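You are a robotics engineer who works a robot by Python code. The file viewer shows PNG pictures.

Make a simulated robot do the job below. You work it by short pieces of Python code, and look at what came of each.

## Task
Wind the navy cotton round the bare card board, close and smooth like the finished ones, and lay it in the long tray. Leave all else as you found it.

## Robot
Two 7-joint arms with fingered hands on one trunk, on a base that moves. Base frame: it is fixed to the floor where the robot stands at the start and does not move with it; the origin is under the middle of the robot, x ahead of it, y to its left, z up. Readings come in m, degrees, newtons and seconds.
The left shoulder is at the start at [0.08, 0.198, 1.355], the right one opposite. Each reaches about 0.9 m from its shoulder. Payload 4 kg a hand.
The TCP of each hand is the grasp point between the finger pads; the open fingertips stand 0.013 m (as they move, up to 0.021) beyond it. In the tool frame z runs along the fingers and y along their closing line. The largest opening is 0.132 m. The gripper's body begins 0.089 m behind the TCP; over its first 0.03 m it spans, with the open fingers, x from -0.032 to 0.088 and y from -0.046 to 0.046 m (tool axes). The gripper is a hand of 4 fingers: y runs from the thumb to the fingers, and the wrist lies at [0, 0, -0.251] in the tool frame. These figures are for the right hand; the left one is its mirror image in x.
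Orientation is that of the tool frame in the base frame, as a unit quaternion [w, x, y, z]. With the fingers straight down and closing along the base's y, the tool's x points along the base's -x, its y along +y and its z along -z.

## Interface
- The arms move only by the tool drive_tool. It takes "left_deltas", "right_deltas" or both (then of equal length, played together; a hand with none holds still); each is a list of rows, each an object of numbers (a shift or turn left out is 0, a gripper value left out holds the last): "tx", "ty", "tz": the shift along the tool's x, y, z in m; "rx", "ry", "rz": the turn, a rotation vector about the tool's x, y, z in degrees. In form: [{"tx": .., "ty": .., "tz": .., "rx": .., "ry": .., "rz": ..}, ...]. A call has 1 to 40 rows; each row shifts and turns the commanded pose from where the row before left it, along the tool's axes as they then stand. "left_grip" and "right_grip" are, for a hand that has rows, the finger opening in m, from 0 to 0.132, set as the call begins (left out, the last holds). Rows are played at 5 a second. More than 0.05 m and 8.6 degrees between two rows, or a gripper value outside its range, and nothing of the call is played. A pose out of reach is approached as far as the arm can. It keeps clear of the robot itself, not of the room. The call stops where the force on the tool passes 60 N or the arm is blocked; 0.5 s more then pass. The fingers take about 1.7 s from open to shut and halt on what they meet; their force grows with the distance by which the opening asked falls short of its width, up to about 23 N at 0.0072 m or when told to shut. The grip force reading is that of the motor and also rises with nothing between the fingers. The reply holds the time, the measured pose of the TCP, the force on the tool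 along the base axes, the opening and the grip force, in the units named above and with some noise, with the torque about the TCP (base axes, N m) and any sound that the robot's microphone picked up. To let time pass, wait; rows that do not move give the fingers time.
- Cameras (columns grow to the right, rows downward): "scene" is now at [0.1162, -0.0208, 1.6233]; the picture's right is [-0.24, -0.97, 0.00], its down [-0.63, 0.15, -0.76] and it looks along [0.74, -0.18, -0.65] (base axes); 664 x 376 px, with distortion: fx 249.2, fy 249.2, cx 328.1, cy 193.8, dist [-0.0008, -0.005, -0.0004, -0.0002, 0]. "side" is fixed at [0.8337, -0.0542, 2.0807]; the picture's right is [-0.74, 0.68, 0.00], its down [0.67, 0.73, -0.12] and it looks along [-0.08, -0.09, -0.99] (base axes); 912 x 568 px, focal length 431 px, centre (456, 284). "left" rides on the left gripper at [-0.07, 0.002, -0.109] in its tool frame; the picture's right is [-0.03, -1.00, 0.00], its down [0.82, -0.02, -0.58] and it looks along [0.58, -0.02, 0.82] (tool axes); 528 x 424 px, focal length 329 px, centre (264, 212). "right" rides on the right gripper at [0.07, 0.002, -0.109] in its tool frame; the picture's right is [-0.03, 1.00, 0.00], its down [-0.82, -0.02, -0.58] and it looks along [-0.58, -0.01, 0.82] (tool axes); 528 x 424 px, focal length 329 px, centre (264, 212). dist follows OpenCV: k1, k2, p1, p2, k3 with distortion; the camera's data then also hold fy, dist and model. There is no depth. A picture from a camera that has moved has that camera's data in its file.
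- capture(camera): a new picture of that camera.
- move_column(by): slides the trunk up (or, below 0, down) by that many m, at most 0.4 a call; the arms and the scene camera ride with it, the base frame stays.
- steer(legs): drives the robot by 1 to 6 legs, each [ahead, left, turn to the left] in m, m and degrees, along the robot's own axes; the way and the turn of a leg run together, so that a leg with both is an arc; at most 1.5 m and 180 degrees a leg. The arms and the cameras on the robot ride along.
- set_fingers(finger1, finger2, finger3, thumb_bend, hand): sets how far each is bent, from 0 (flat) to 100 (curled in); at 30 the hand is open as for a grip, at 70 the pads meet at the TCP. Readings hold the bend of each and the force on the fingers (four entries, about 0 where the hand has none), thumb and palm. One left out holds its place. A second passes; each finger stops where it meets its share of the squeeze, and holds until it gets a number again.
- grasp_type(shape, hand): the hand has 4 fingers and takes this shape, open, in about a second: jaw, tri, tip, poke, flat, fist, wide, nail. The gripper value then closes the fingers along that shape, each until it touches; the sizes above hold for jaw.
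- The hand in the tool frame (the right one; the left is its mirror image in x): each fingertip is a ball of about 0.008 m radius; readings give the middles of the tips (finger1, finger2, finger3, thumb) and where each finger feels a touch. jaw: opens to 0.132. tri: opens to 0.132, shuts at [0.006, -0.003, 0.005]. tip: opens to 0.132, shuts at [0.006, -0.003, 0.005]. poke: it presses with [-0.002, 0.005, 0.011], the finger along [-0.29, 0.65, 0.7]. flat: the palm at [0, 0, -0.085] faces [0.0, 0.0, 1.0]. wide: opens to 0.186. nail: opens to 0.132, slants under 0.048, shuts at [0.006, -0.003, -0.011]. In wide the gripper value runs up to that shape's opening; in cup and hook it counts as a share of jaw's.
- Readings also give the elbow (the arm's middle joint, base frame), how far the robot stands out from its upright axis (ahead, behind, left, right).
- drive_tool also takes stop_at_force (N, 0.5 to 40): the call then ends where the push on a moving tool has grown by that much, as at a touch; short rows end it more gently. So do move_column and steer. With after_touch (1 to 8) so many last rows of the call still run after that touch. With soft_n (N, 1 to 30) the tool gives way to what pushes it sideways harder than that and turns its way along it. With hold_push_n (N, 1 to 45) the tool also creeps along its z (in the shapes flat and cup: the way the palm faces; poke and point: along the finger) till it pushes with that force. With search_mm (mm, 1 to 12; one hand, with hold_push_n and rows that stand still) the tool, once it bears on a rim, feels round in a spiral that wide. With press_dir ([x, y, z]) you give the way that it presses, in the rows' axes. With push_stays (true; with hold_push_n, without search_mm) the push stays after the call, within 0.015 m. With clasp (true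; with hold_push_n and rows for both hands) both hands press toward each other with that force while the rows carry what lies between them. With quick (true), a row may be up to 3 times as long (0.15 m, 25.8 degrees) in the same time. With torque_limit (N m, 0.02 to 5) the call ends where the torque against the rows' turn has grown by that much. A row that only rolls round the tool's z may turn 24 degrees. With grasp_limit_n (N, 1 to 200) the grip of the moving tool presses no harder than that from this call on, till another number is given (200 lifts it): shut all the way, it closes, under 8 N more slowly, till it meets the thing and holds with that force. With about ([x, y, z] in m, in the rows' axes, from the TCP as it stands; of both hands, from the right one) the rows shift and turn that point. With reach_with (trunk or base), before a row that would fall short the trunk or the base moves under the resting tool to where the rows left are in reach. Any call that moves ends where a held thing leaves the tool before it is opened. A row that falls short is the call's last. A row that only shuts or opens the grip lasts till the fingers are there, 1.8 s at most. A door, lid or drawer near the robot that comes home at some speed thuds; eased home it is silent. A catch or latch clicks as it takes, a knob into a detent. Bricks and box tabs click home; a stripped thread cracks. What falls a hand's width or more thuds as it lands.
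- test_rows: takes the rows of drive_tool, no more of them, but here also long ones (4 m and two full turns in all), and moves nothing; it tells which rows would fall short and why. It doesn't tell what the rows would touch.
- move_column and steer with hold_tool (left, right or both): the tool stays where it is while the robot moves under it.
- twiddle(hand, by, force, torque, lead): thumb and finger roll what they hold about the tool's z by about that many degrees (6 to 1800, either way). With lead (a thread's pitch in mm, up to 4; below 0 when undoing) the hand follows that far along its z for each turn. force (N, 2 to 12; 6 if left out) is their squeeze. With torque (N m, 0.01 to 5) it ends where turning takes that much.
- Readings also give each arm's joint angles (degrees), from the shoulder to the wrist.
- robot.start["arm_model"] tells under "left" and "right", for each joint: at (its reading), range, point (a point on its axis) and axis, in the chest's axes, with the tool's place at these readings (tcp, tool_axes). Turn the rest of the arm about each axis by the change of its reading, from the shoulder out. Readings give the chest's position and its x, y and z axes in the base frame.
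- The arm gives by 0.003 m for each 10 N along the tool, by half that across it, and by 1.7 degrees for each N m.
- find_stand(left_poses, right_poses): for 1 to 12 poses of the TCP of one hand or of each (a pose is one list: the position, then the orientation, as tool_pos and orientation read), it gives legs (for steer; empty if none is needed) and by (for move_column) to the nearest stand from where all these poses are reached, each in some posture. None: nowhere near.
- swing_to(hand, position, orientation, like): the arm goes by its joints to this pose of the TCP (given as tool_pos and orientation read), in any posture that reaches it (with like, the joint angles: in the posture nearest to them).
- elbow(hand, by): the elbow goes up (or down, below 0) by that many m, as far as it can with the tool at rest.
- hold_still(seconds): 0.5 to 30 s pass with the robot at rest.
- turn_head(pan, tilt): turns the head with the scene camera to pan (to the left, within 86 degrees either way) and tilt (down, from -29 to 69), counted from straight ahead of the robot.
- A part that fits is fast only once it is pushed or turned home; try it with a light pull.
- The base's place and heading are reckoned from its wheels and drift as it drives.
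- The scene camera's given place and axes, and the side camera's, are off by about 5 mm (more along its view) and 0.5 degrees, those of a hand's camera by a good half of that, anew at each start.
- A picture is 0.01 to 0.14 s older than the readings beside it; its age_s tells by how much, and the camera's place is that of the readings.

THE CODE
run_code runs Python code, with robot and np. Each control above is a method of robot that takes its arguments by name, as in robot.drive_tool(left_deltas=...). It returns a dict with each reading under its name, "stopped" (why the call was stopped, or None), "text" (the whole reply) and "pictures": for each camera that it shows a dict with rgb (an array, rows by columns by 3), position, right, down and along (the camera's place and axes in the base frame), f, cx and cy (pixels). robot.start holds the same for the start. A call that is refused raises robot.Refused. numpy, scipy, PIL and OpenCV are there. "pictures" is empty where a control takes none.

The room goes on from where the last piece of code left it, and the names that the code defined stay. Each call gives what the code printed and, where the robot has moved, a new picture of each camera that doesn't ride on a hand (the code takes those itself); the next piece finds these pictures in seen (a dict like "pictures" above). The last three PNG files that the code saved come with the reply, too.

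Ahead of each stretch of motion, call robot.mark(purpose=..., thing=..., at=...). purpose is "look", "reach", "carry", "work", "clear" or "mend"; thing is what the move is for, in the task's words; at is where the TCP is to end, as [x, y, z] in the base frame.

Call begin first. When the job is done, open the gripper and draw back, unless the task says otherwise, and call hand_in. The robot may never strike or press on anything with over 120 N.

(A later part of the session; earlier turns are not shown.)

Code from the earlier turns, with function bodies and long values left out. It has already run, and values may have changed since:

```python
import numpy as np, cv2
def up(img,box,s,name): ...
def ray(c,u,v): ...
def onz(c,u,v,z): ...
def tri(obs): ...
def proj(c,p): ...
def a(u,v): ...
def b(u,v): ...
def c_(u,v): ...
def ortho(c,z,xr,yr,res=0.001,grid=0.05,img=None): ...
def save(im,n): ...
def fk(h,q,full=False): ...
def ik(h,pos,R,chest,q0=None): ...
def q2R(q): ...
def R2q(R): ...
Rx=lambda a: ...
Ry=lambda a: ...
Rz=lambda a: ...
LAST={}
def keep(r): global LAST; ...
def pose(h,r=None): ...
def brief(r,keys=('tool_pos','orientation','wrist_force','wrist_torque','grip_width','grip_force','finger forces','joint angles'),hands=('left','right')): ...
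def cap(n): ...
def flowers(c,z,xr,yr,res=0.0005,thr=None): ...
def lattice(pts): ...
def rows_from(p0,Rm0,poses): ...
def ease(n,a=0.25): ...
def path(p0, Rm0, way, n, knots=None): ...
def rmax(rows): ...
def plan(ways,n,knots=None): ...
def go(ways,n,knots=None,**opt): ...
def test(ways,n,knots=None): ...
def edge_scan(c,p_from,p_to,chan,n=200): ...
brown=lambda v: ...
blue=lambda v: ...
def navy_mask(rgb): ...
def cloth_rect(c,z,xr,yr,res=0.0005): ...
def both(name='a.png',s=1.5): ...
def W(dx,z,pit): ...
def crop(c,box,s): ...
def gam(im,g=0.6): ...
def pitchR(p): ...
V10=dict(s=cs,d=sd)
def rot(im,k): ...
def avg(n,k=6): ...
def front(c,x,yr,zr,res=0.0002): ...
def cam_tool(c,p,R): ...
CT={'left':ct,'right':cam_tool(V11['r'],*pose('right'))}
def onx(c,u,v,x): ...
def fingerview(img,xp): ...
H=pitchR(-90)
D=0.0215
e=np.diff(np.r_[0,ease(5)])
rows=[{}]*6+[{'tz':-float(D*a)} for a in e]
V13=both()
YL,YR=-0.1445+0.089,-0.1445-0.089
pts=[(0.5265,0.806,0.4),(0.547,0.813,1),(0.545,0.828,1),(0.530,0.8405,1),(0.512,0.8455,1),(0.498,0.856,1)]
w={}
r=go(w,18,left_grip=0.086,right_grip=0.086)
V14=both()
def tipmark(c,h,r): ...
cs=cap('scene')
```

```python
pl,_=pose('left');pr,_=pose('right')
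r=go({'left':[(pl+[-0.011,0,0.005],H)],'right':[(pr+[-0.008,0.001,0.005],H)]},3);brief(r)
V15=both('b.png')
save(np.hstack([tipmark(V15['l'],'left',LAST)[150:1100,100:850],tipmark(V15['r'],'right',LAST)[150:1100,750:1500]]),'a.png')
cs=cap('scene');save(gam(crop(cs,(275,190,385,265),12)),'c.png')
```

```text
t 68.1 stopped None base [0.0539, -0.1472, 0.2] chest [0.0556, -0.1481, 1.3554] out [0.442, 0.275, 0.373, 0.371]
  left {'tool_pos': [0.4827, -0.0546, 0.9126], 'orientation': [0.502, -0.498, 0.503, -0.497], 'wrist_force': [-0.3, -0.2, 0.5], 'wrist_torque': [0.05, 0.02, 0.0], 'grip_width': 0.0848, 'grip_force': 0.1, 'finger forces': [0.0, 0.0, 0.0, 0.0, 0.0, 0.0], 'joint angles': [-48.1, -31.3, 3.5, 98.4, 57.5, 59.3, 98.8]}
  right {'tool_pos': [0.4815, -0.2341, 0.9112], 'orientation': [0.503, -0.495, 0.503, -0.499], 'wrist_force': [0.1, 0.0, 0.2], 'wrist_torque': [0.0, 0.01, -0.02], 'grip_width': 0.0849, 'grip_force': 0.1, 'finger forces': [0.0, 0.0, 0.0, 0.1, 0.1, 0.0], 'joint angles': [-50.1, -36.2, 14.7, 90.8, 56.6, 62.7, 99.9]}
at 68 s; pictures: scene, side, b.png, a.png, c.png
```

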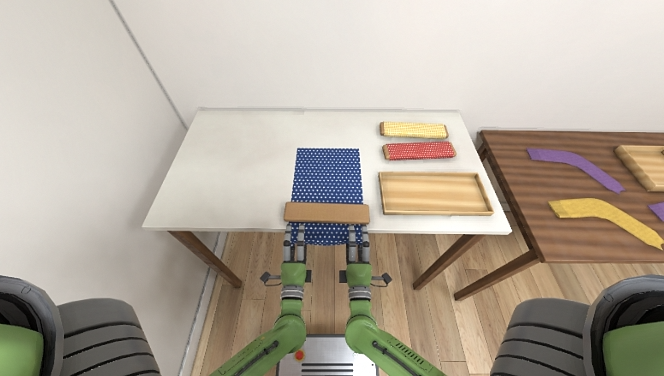

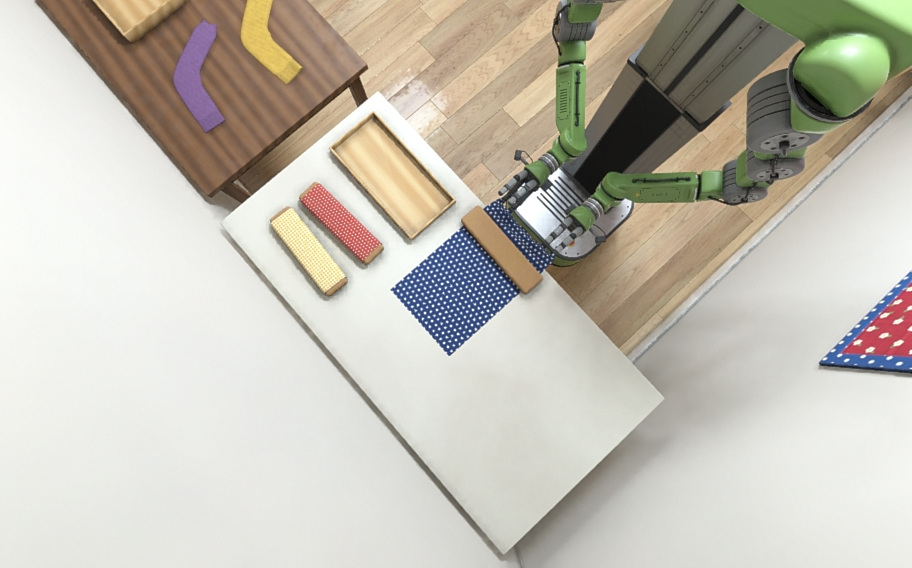

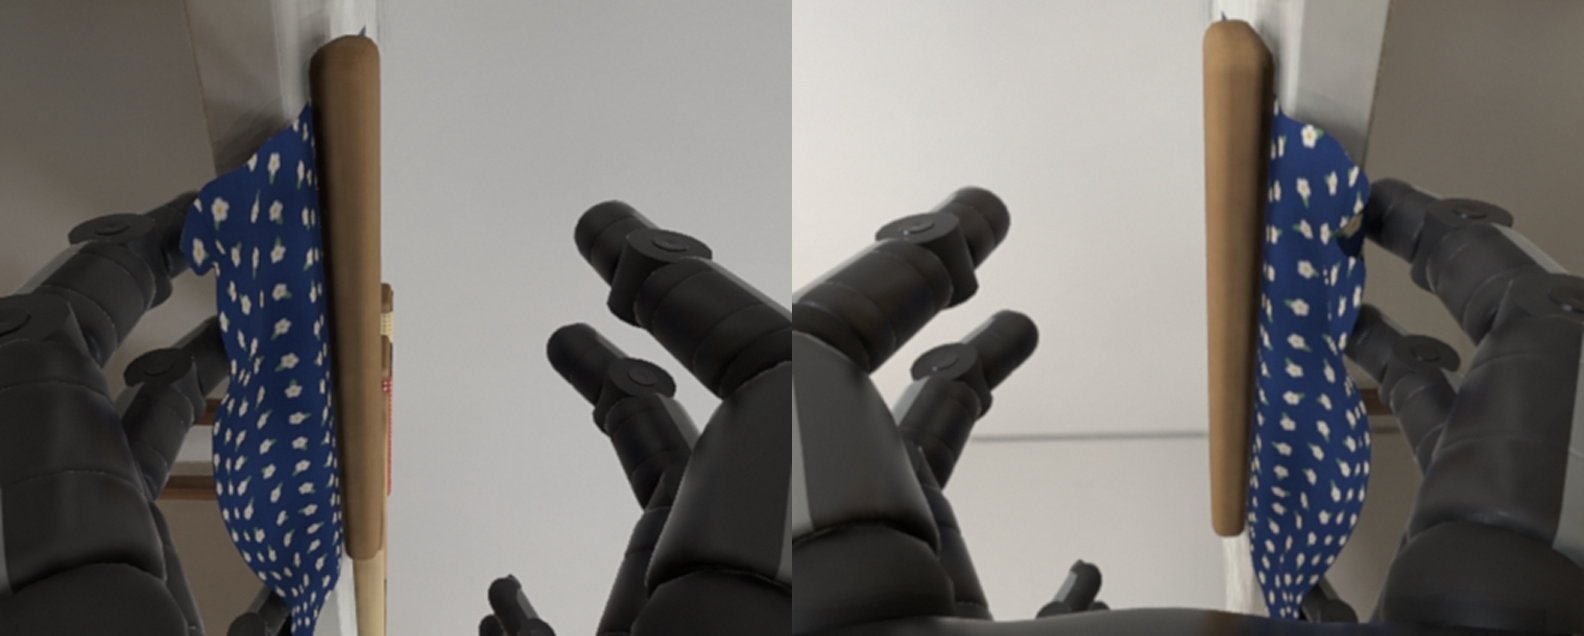

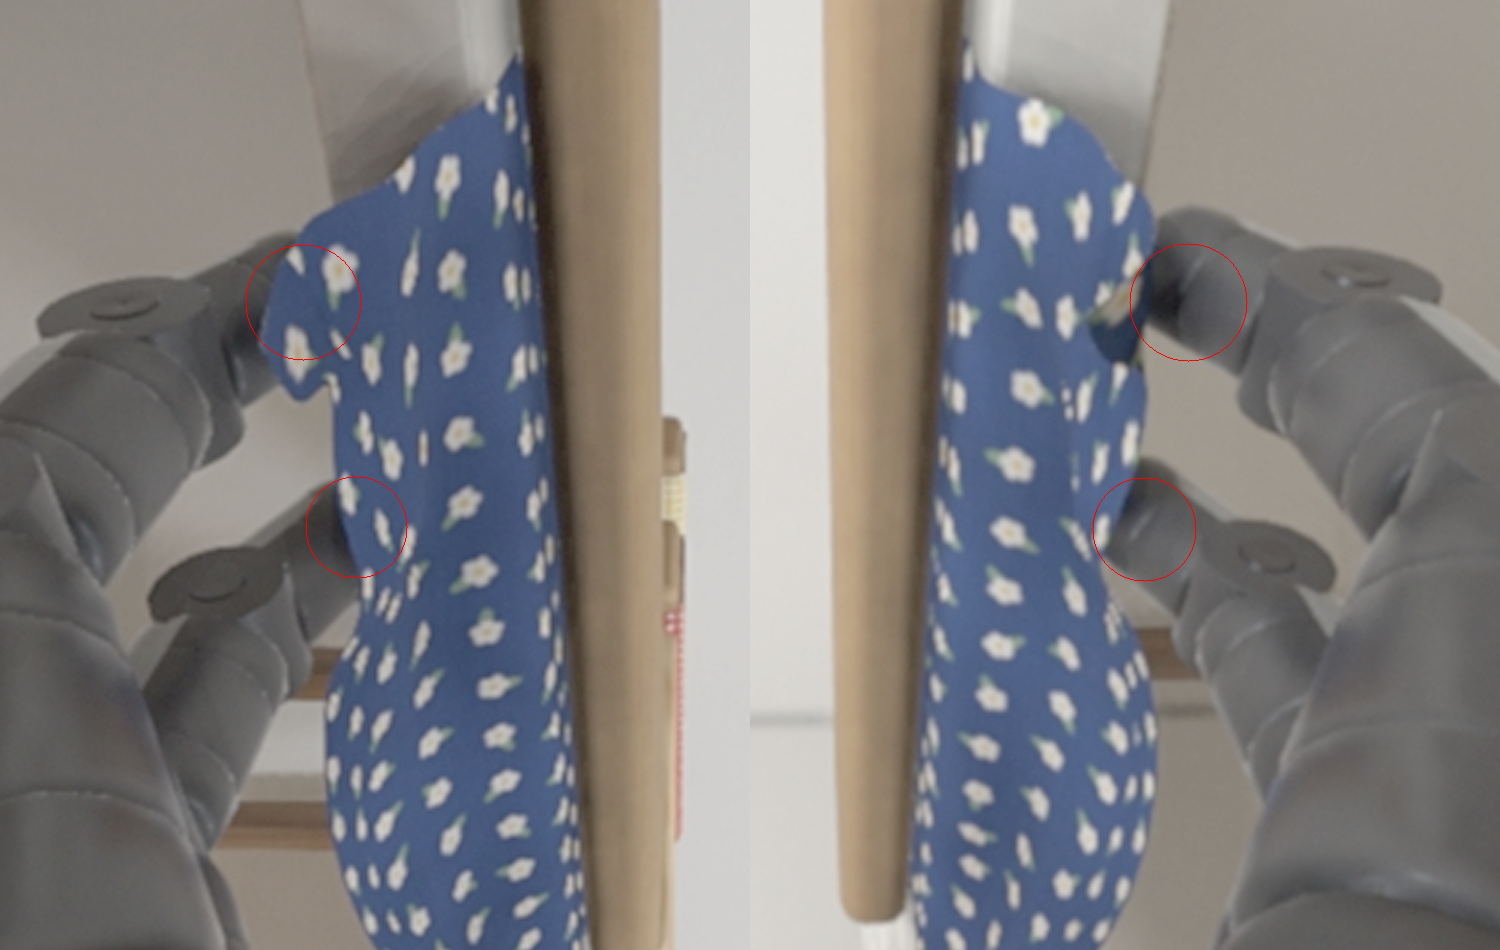

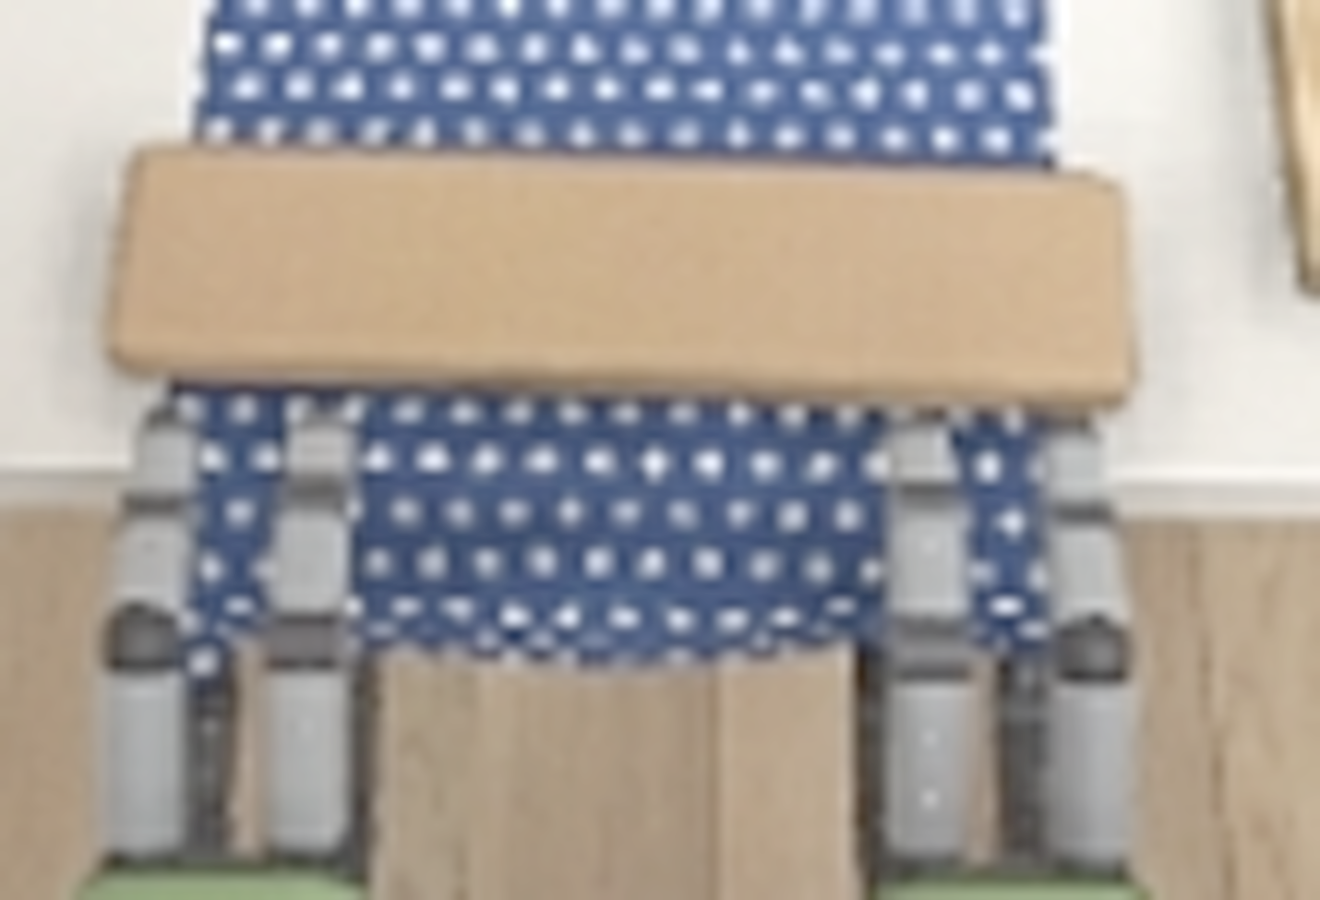

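```python
robot.mark(purpose='work',thing='navy cotton',at=[0.495,-0.055,0.90])
kw={}
for h in ('left','right'):
    p0,Rm0=pose(h)
    poses=[(p0+np.array([0.013,0,-0.012])*s,Rm0) for s in np.linspace(1/6,1,6)];poses+=[poses[-1]]*2
    kw[h+'_deltas']=rows_from(p0,Rm0,poses)
r=keep(robot.drive_tool(**kw,left_grip=0,right_grip=0,grasp_limit_n=12));brief(r);print(r['left_fingertips'],r['right_fingertips'])
V16=both()
cs=cap('scene');save(gam(crop(cs,(275,190,385,265),12)),'c.png')
```

```text
t 70.2 stopped None base [0.0539, -0.1472, 0.2] chest [0.0558, -0.1481, 1.3554] out [0.455, 0.275, 0.359, 0.357]
  left {'tool_pos': [0.494, -0.0541, 0.899], 'orientation': [0.502, -0.498, 0.503, -0.497], 'wrist_force': [0.6, 0.8, 0.3], 'wrist_torque': [0.02, 0.01, 0.01], 'grip_width': 0.0354, 'grip_force': 0.1, 'finger forces': [0.0, 0.0, 0.2, 0.0, 0.0, 0.1], 'joint angles': [-44.8, -28.6, 2.6, 95.0, 55.1, 56.4, 103.0]}
  right {'tool_pos': [0.4937, -0.2332, 0.899], 'orientation': [0.503, -0.495, 0.503, -0.499], 'wrist_force': [-0.1, 0.4, 0.2], 'wrist_torque': [0.06, 0.01, -0.03], 'grip_width': 0.0356, 'grip_force': 0.2, 'finger forces': [0.1, 0.1, 0.0, 0.0, 0.1, 0.1], 'joint angles': [-46.3, -33.2, 13.5, 87.6, 54.4, 59.2, 104.1]}
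[[-0.0184, 0.0254, 0.006], [0.0181, 0.025, 0.0056], [0.0182, -0.0247, 0.0052], [-0.0183, -0.0271, 0.0053]] [[0.0178, 0.0252, 0.0052], [-0.0179, 0.0239, 0.0054], [-0.0179, -0.0243, 0.0054], [0.0181, -0.0273, 0.0046]]
at 71 s; pictures: scene, side, a.png, c.png
```

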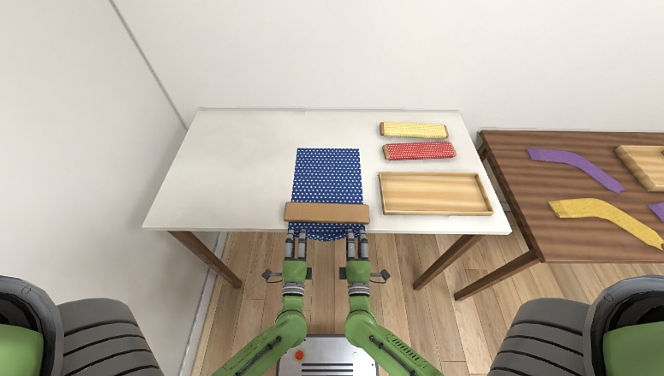

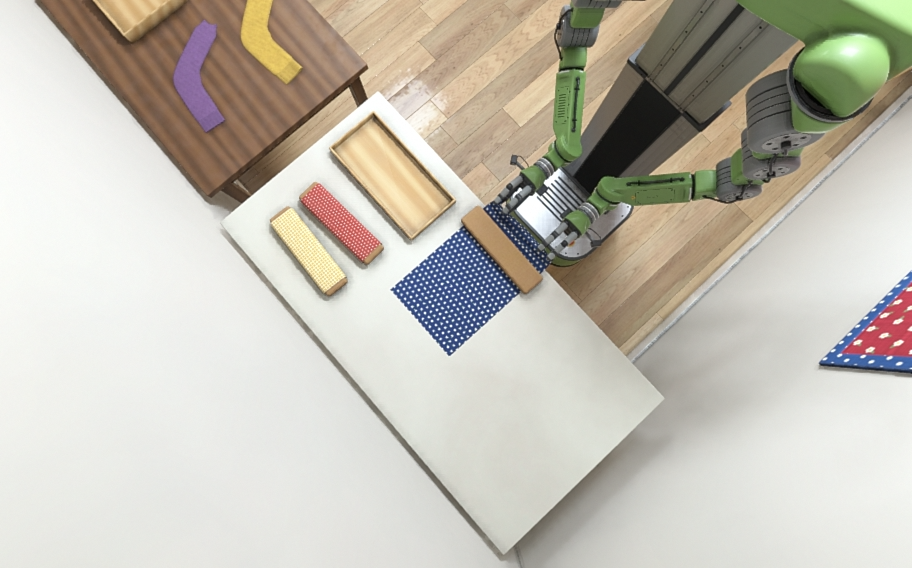

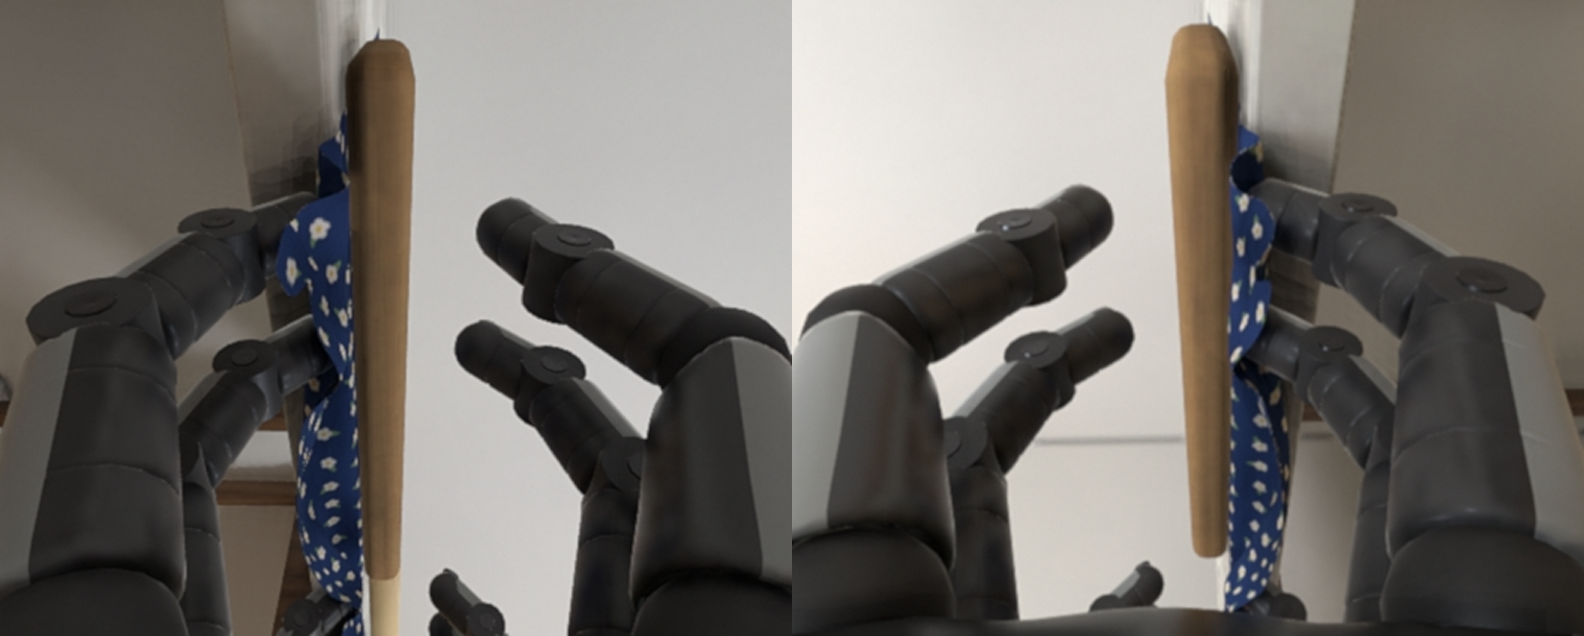

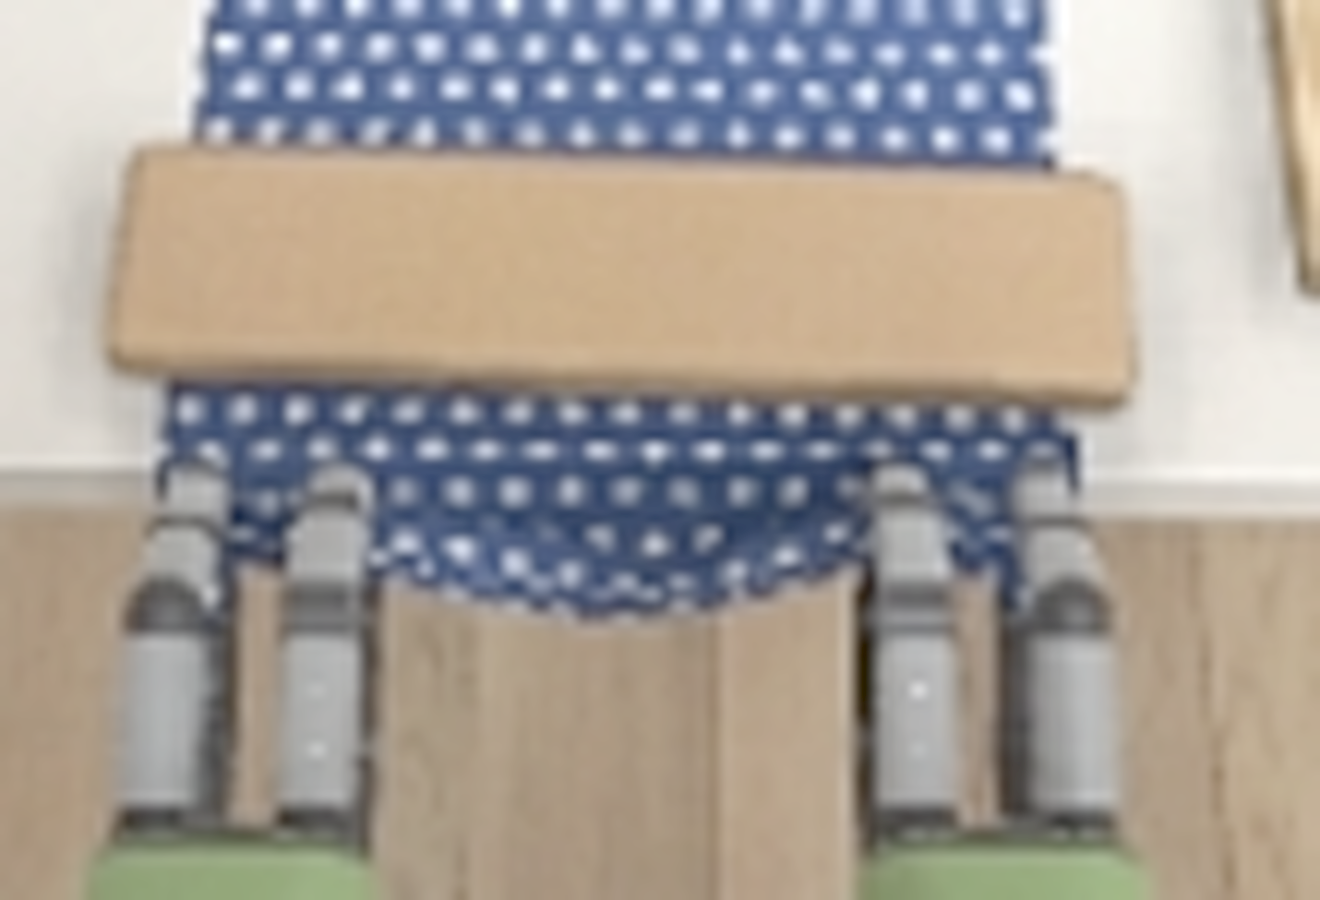

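```python
r=robot.capture(camera='left');print(r['text'][:300]);print([k for k in r.keys()])
V17=both()
save(np.hstack([gam(crop(V17['l'],(170,80,370,330),4),0.5),gam(crop(V17['r'],(160,70,360,320),4),0.5)]),'b.png')
```

```text
taken
['stopped', 'text', 'taken', 'pictures']
at 75 s; pictures: a.png, b.png
```

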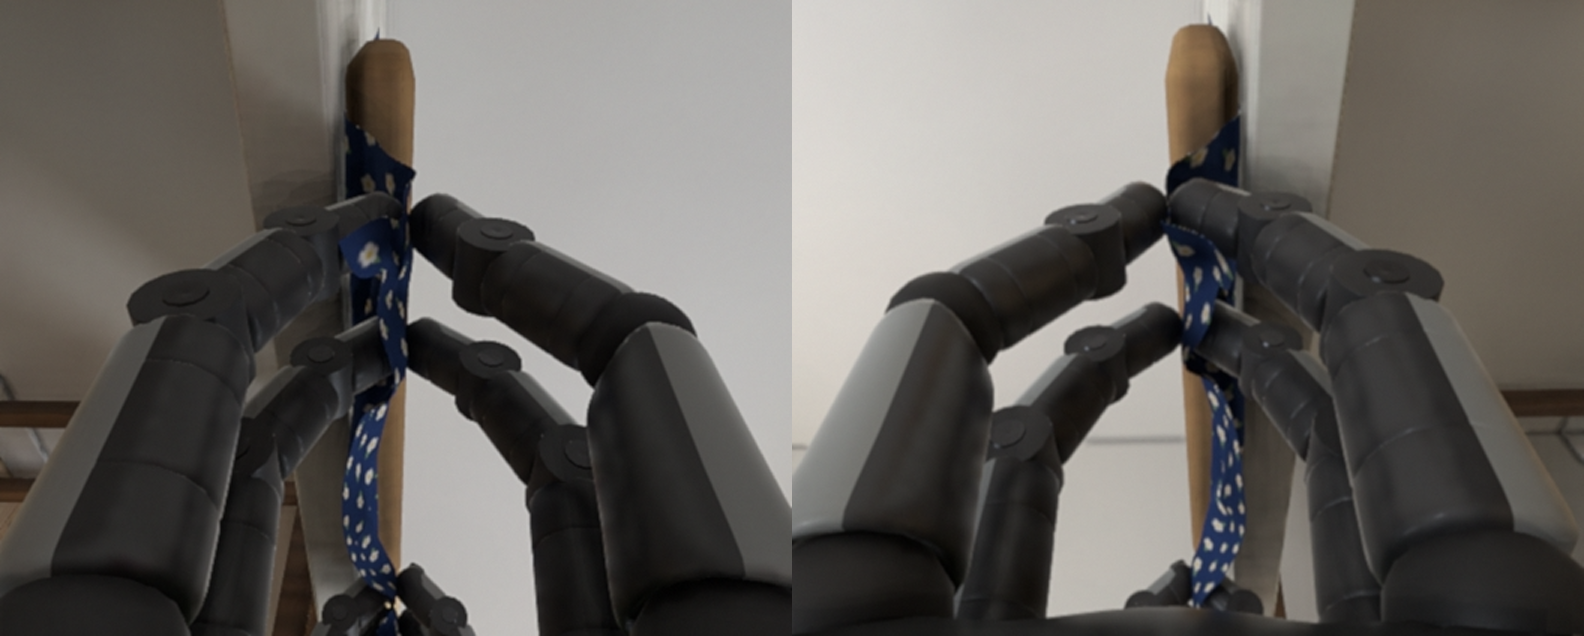

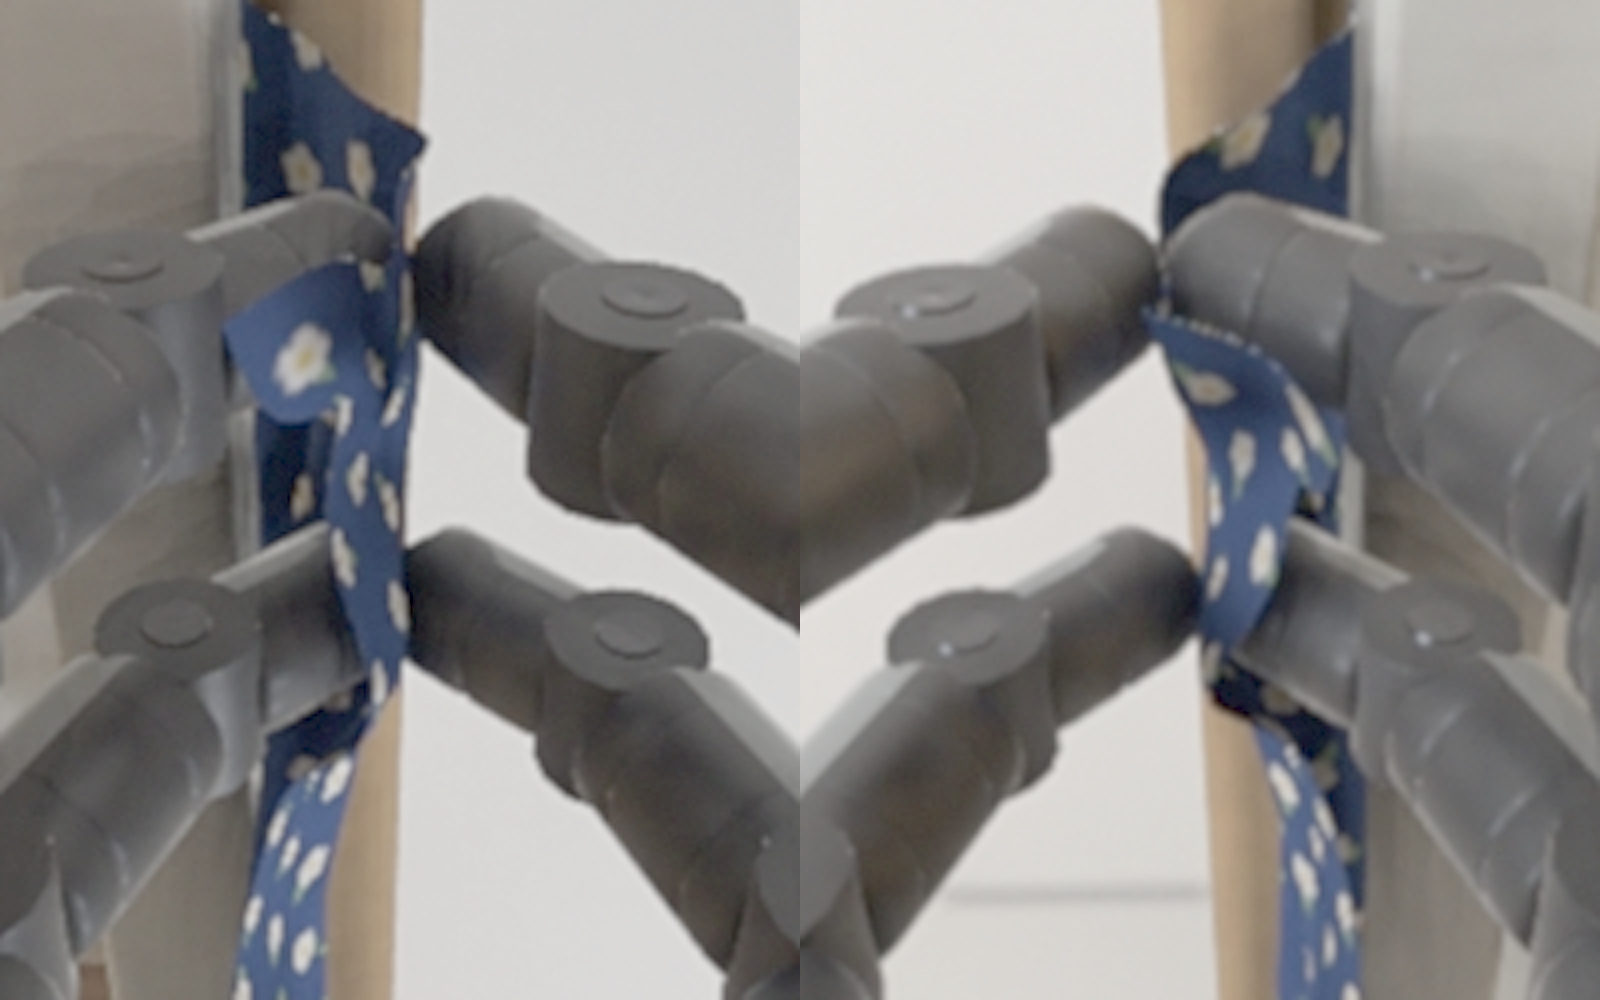

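```python
def board_side(sd,xr,z=0.895,ys=(-0.012,-0.016,-0.272,-0.276)):
    out=[]
    for y in ys:
        out.append((y,round(float(edge_scan(sd,[xr+0.014,y,z],[xr-0.008,y,z],brown)[0]),4),round(float(edge_scan(sd,[xr+0.056,y,z],[xr+0.086,y,z],brown)[0]),4)))
    return out
sd=cap('side');print(board_side(sd,0.539))
pts=flowers(sd,0.883,(0.63,0.88),(-0.262,-0.028));A,o,X,pp,e=lattice(pts);print('cloth yaw',np.degrees(np.arctan2(A[0,1],A[0,0])),np.degrees(np.arctan2(-A[1,0],A[1,1])),A*1000,o)
def TP(x,y,z,pit):  # pinch point -> TCP pose
    R=pitchR(pit);return (np.array([x,y,z])-R@np.array([0,0,0.006]),R)
robot.mark(purpose='work',thing='navy cotton',at=[0.484,-0.054,0.922])
yl,yr=-0.054,-0.234
r=go({'left':[TP(0.4925,yl,0.908,-82),TP(0.4905,yl,0.920,-70)],'right':[TP(0.491,yr,0.908,-82),TP(0.4885,yr,0.920,-70)]},6);brief(r);print(r['left_fingertips'],r['right_fingertips'])
V18=both()
cs=cap('scene');save(gam(crop(cs,(275,190,385,265),12)),'c.png')
sd=cap('side');print(board_side(sd,0.535))
```

```text
[(-0.012, 0.5483, 0.6175), (-0.016, 0.5481, 0.6194), (-0.272, 0.5405, 0.6105), (-0.276, 0.5407, 0.6097)]
cloth yaw -0.7089707888341295 -0.6693312634375821 [[14.9466 -0.185 ]
 [ 0.0873  7.4722]] [ 0.7673 -0.1421]
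t 80.8 stopped None base [0.0539, -0.1472, 0.2] chest [0.0556, -0.1482, 1.3554] out [0.45, 0.275, 0.367, 0.371]
  left {'tool_pos': [0.4856, -0.0551, 0.9207], 'orientation': [0.408, -0.576, 0.581, -0.404], 'wrist_force': [-0.4, -0.3, 0.1], 'wrist_torque': [0.0, -0.01, 0.01], 'grip_width': 0.0001, 'grip_force': 11.9, 'finger forces': [0.0, 0.1, 0.0, 0.1, 0.0, 0.0], 'joint angles': [-43.3, -41.0, 16.3, 111.0, 100.8, 52.4, 60.3]}
  right {'tool_pos': [0.4845, -0.2325, 0.9222], 'orientation': [0.406, -0.579, 0.579, -0.405], 'wrist_force': [0.0, -0.2, 0.6], 'wrist_torque': [0.01, 0.04, -0.07], 'grip_width': 0.0001, 'grip_force': 12.2, 'finger forces': [0.0, 0.0, 0.1, 0.0, 0.1, 0.0], 'joint angles': [-44.7, -48.4, 30.2, 102.6, 98.5, 53.3, 64.1]}
[[-0.0182, 0.0055, 0.0065], [0.018, 0.0046, 0.0053], [0.018, -0.0077, 0.006], [-0.0199, -0.0071, 0.0068]] [[0.018, 0.0043, 0.0068], [-0.0183, 0.0081, 0.0064], [-0.0187, -0.0069, 0.0073], [0.0183, -0.0098, 0.0063]]
[(-0.012, 0.5391, 0.5984), (-0.016, 0.5344, 0.5988), (-0.272, 0.538, 0.5965), (-0.276, 0.5322, 0.5956)]
at 82 s; pictures: scene, side, a.png, c.png
```

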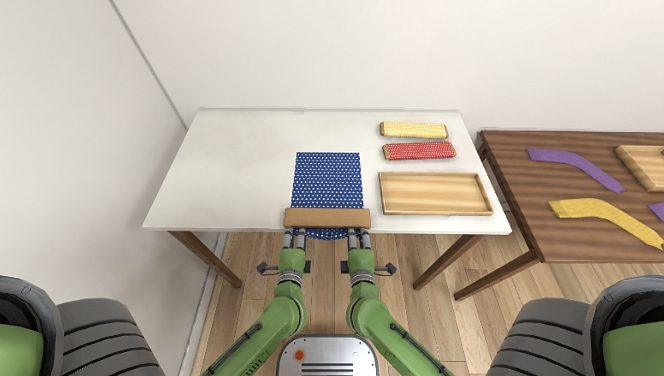

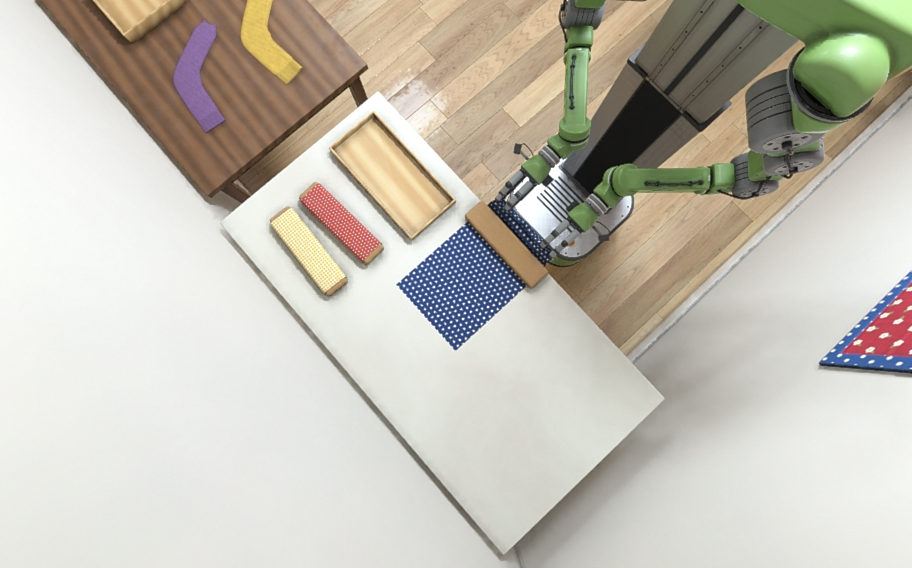

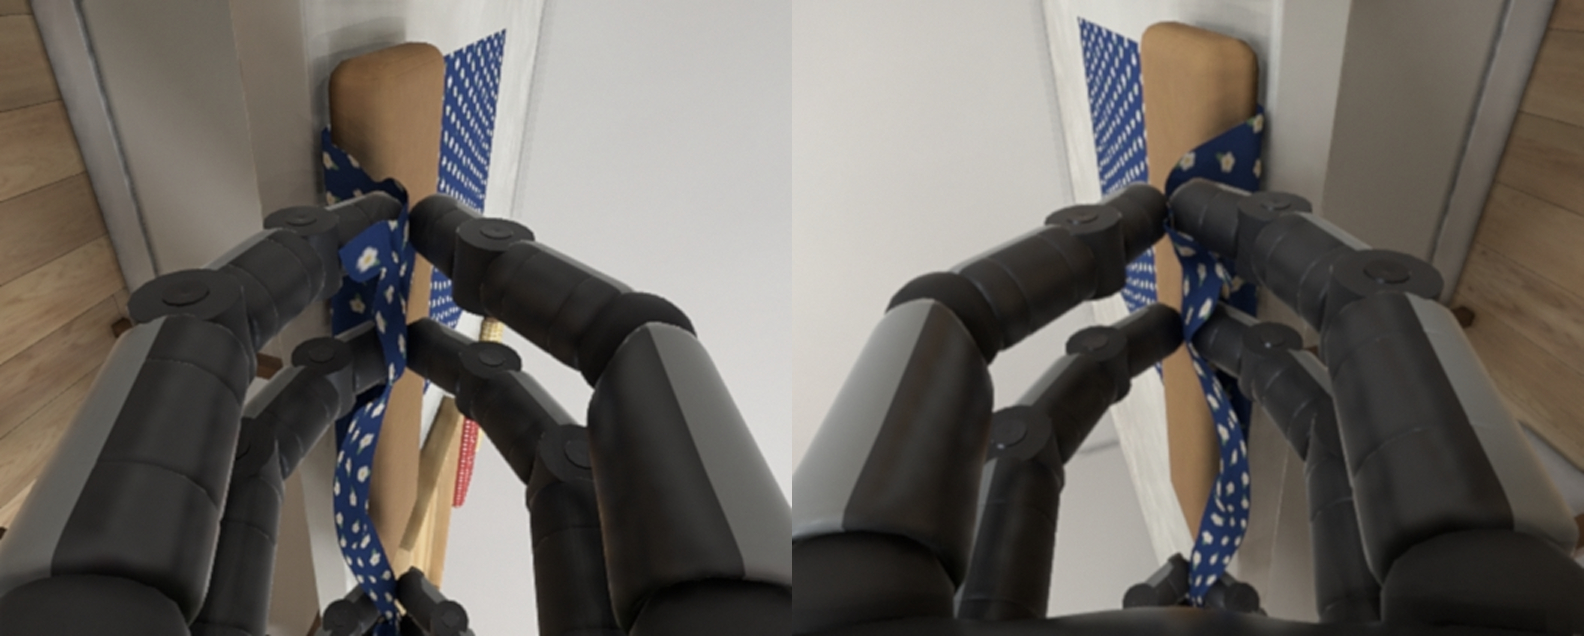

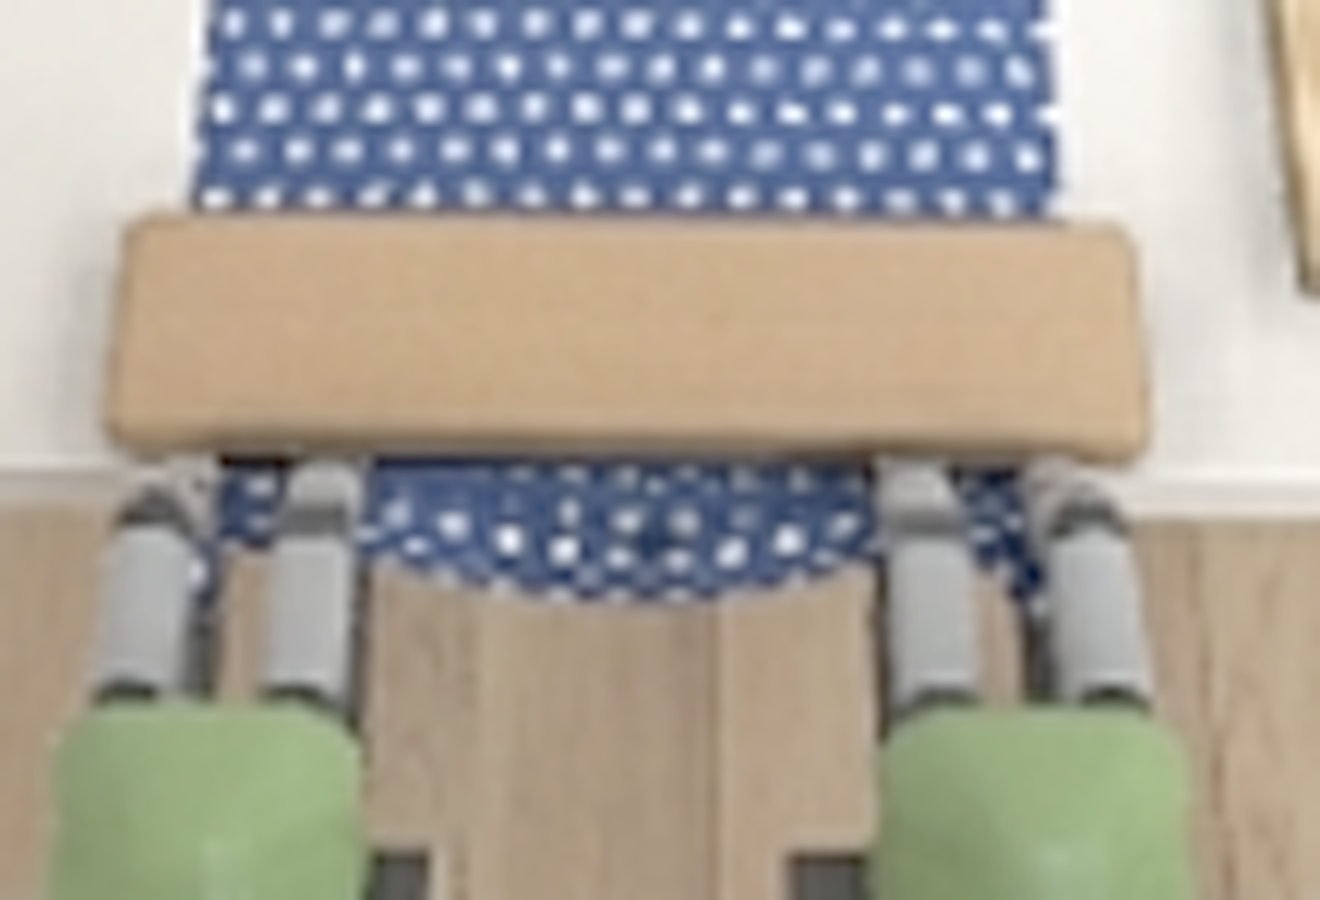

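```python
robot.mark(purpose='work',thing='navy cotton',at=[0.549,-0.054,0.922])
arc=[(0.505,0.9295,-55),(0.523,0.932,-38),(0.540,0.927,-18),(0.549,0.9165,0)]
w={'left':[TP(x,yl-0.0005,z,p) for x,z,p in arc],'right':[TP(x-0.0015,yr,z,p) for x,z,p in arc]}
kw=plan(w,14);print([rmax(v) for v in kw.values()]);t=robot.test_rows(**kw)['text'];print(t)
if t.startswith('every'):
    r=keep(robot.drive_tool(**kw));brief(r)
    V19=both()
    cs=cap('scene');save(gam(crop(cs,(275,170,385,245),12)),'c.png')
    sd=cap('side');print(board_side(sd,0.535))
```

```text
[(np.float64(0.007472205607491387), np.float64(6.325600183049273)), (np.float64(0.00748128733465964), np.float64(6.3162507532411345))]
every row is in reach
left fingertips at the last pose, as now bent (base frame): [[0.543, -0.036, 0.916], [0.545, -0.072, 0.917], [0.556, -0.072, 0.917], [0.557, -0.035, 0.916]]
right fingertips at the last pose, as now bent (base frame): [[0.543, -0.254, 0.915], [0.54, -0.218, 0.915], [0.555, -0.218, 0.915], [0.558, -0.254, 0.915]]
t 85.7 stopped None base [0.0539, -0.1472, 0.2] chest [0.0595, -0.1473, 1.3557] out [0.554, 0.275, 0.28, 0.281]
  left {'tool_pos': [0.5504, -0.0539, 0.9237], 'orientation': [0.001, -0.702, 0.712, 0.001], 'wrist_force': [0.2, 0.7, 1.0], 'wrist_torque': [0.0, -0.03, 0.0], 'grip_width': 0.0001, 'grip_force': 12.0, 'finger forces': [0.0, 0.1, 0.0, 0.1, 0.1, 0.0], 'joint angles': [-14.5, -8.7, 57.7, 60.6, 125.0, 141.1, -41.2]}
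  right {'tool_pos': [0.5484, -0.2362, 0.9215], 'orientation': [0.002, -0.702, 0.712, 0.002], 'wrist_force': [-0.3, 0.4, 0.0], 'wrist_torque': [-0.02, -0.02, -0.03], 'grip_width': 0.0001, 'grip_force': 12.3, 'finger forces': [0.0, 0.0, 0.0, 0.0, 0.0, 0.0], 'joint angles': [-14.6, -14.4, 70.7, 48.7, 132.0, 132.1, -32.6]}
[(-0.012, 0.5417, 0.606), (-0.016, 0.5398, 0.6074), (-0.272, 0.5366, 0.6062), (-0.276, 0.5363, 0.6043)]
at 88 s; pictures: scene, side, a.png, c.png
```

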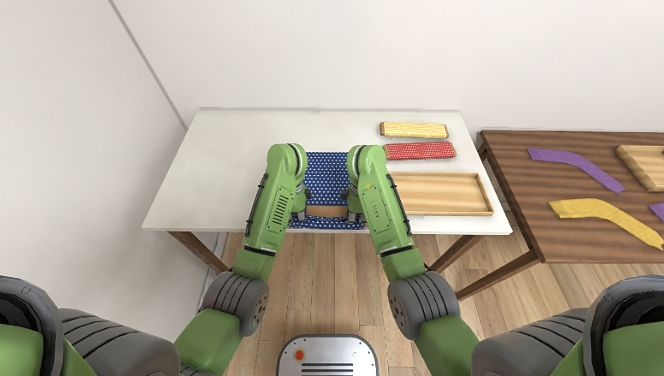

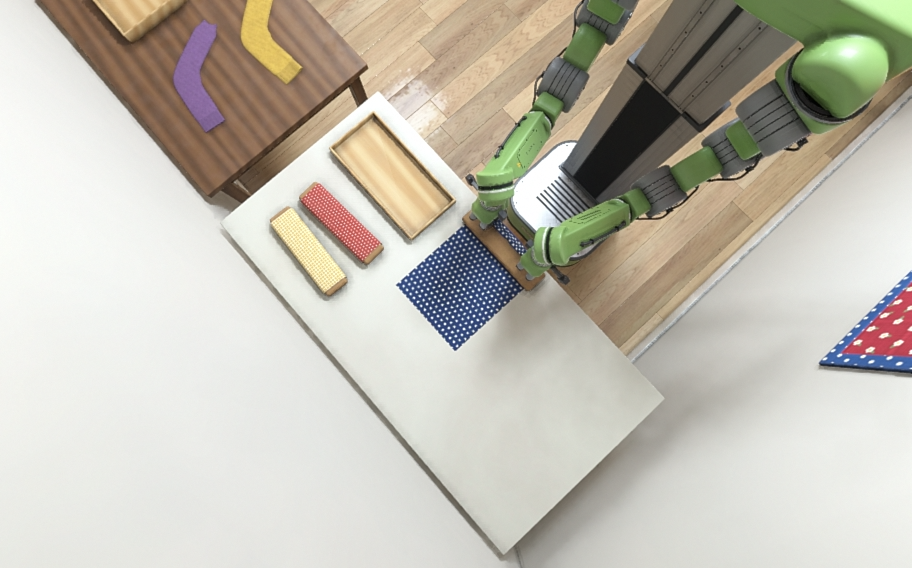

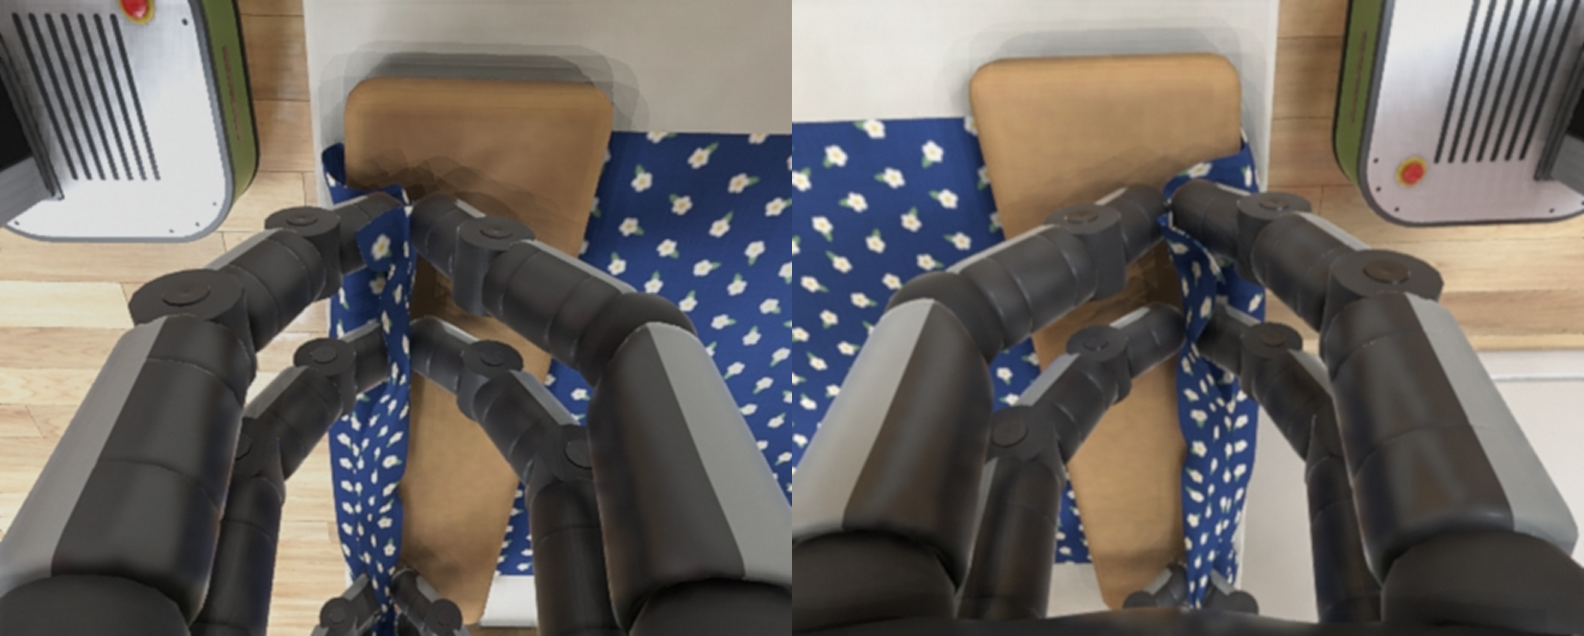

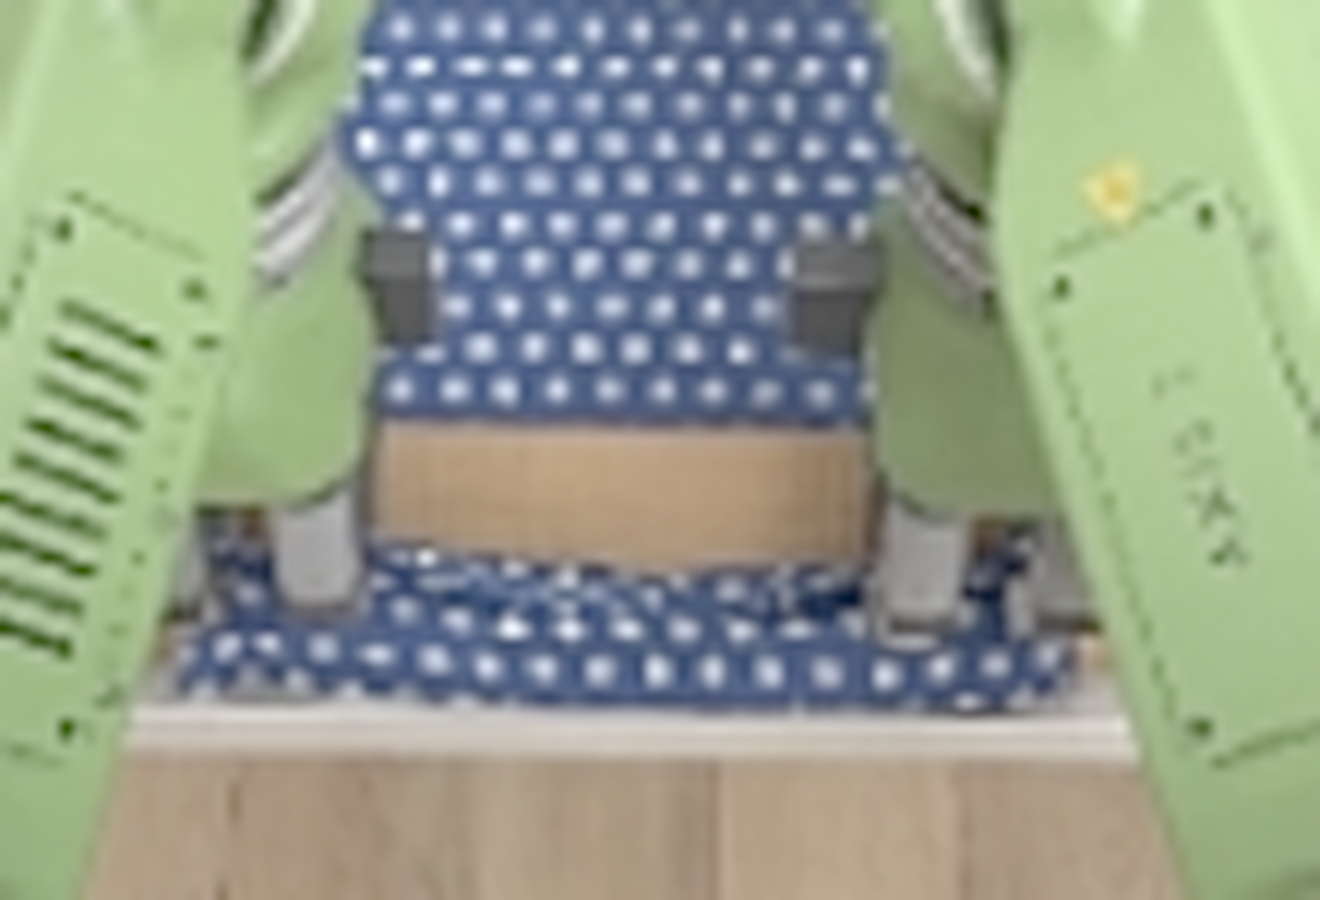

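```python
sd=cap('side');V19['d']=sd
def feed_edges(sd,xs=(0.65,0.75,0.82),z=0.883):
    m=cloth_rect(sd,z,(0.60,1.06),(-0.33,0.04));o=[]
    for y in (-0.05,-0.145,-0.24):
        q=int((0.04-y)/0.0005);rr=np.nonzero(m[:,q])[0]
        if len(rr): o.append(('far',y,round(1.06-rr.min()*0.0005,4)))
    for x in xs:
        q=int((1.06-x)/0.0005);rr=np.nonzero(m[q])[0]
        if len(rr): o.append(('sides',x,round(0.04-rr.min()*0.0005,4),round(0.04-rr.max()*0.0005,4)))
    return [tuple(a if isinstance(a,str) else float(a) for a in t) for t in o]
print(feed_edges(V10['d']));print(feed_edges(sd))
save(np.vstack([gam(ortho(V19[k],0.905,(0.51,0.62),(-0.29,0.0),res=0.0002,grid=0.01)) for k in 'lr']),'a.png')
save(np.hstack([gam(crop(V19['l'],(190,70,330,260),5),0.5),gam(crop(V19['r'],(200,70,340,260),5),0.5)]),'b.png')
```

```text
[('far', -0.05, 0.9065), ('far', -0.145, 0.906), ('far', -0.24, 0.9055), ('sides', 0.65, -0.0225, -0.267), ('sides', 0.75, -0.023, -0.269), ('sides', 0.82, -0.024, -0.2695)]
[('far', -0.05, 0.865), ('far', -0.145, 0.864), ('far', -0.24, 0.864), ('sides', 0.65, -0.0245, -0.269), ('sides', 0.75, -0.0245, -0.27), ('sides', 0.82, -0.025, -0.27)]
at 91 s; pictures: a.png, b.png
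```

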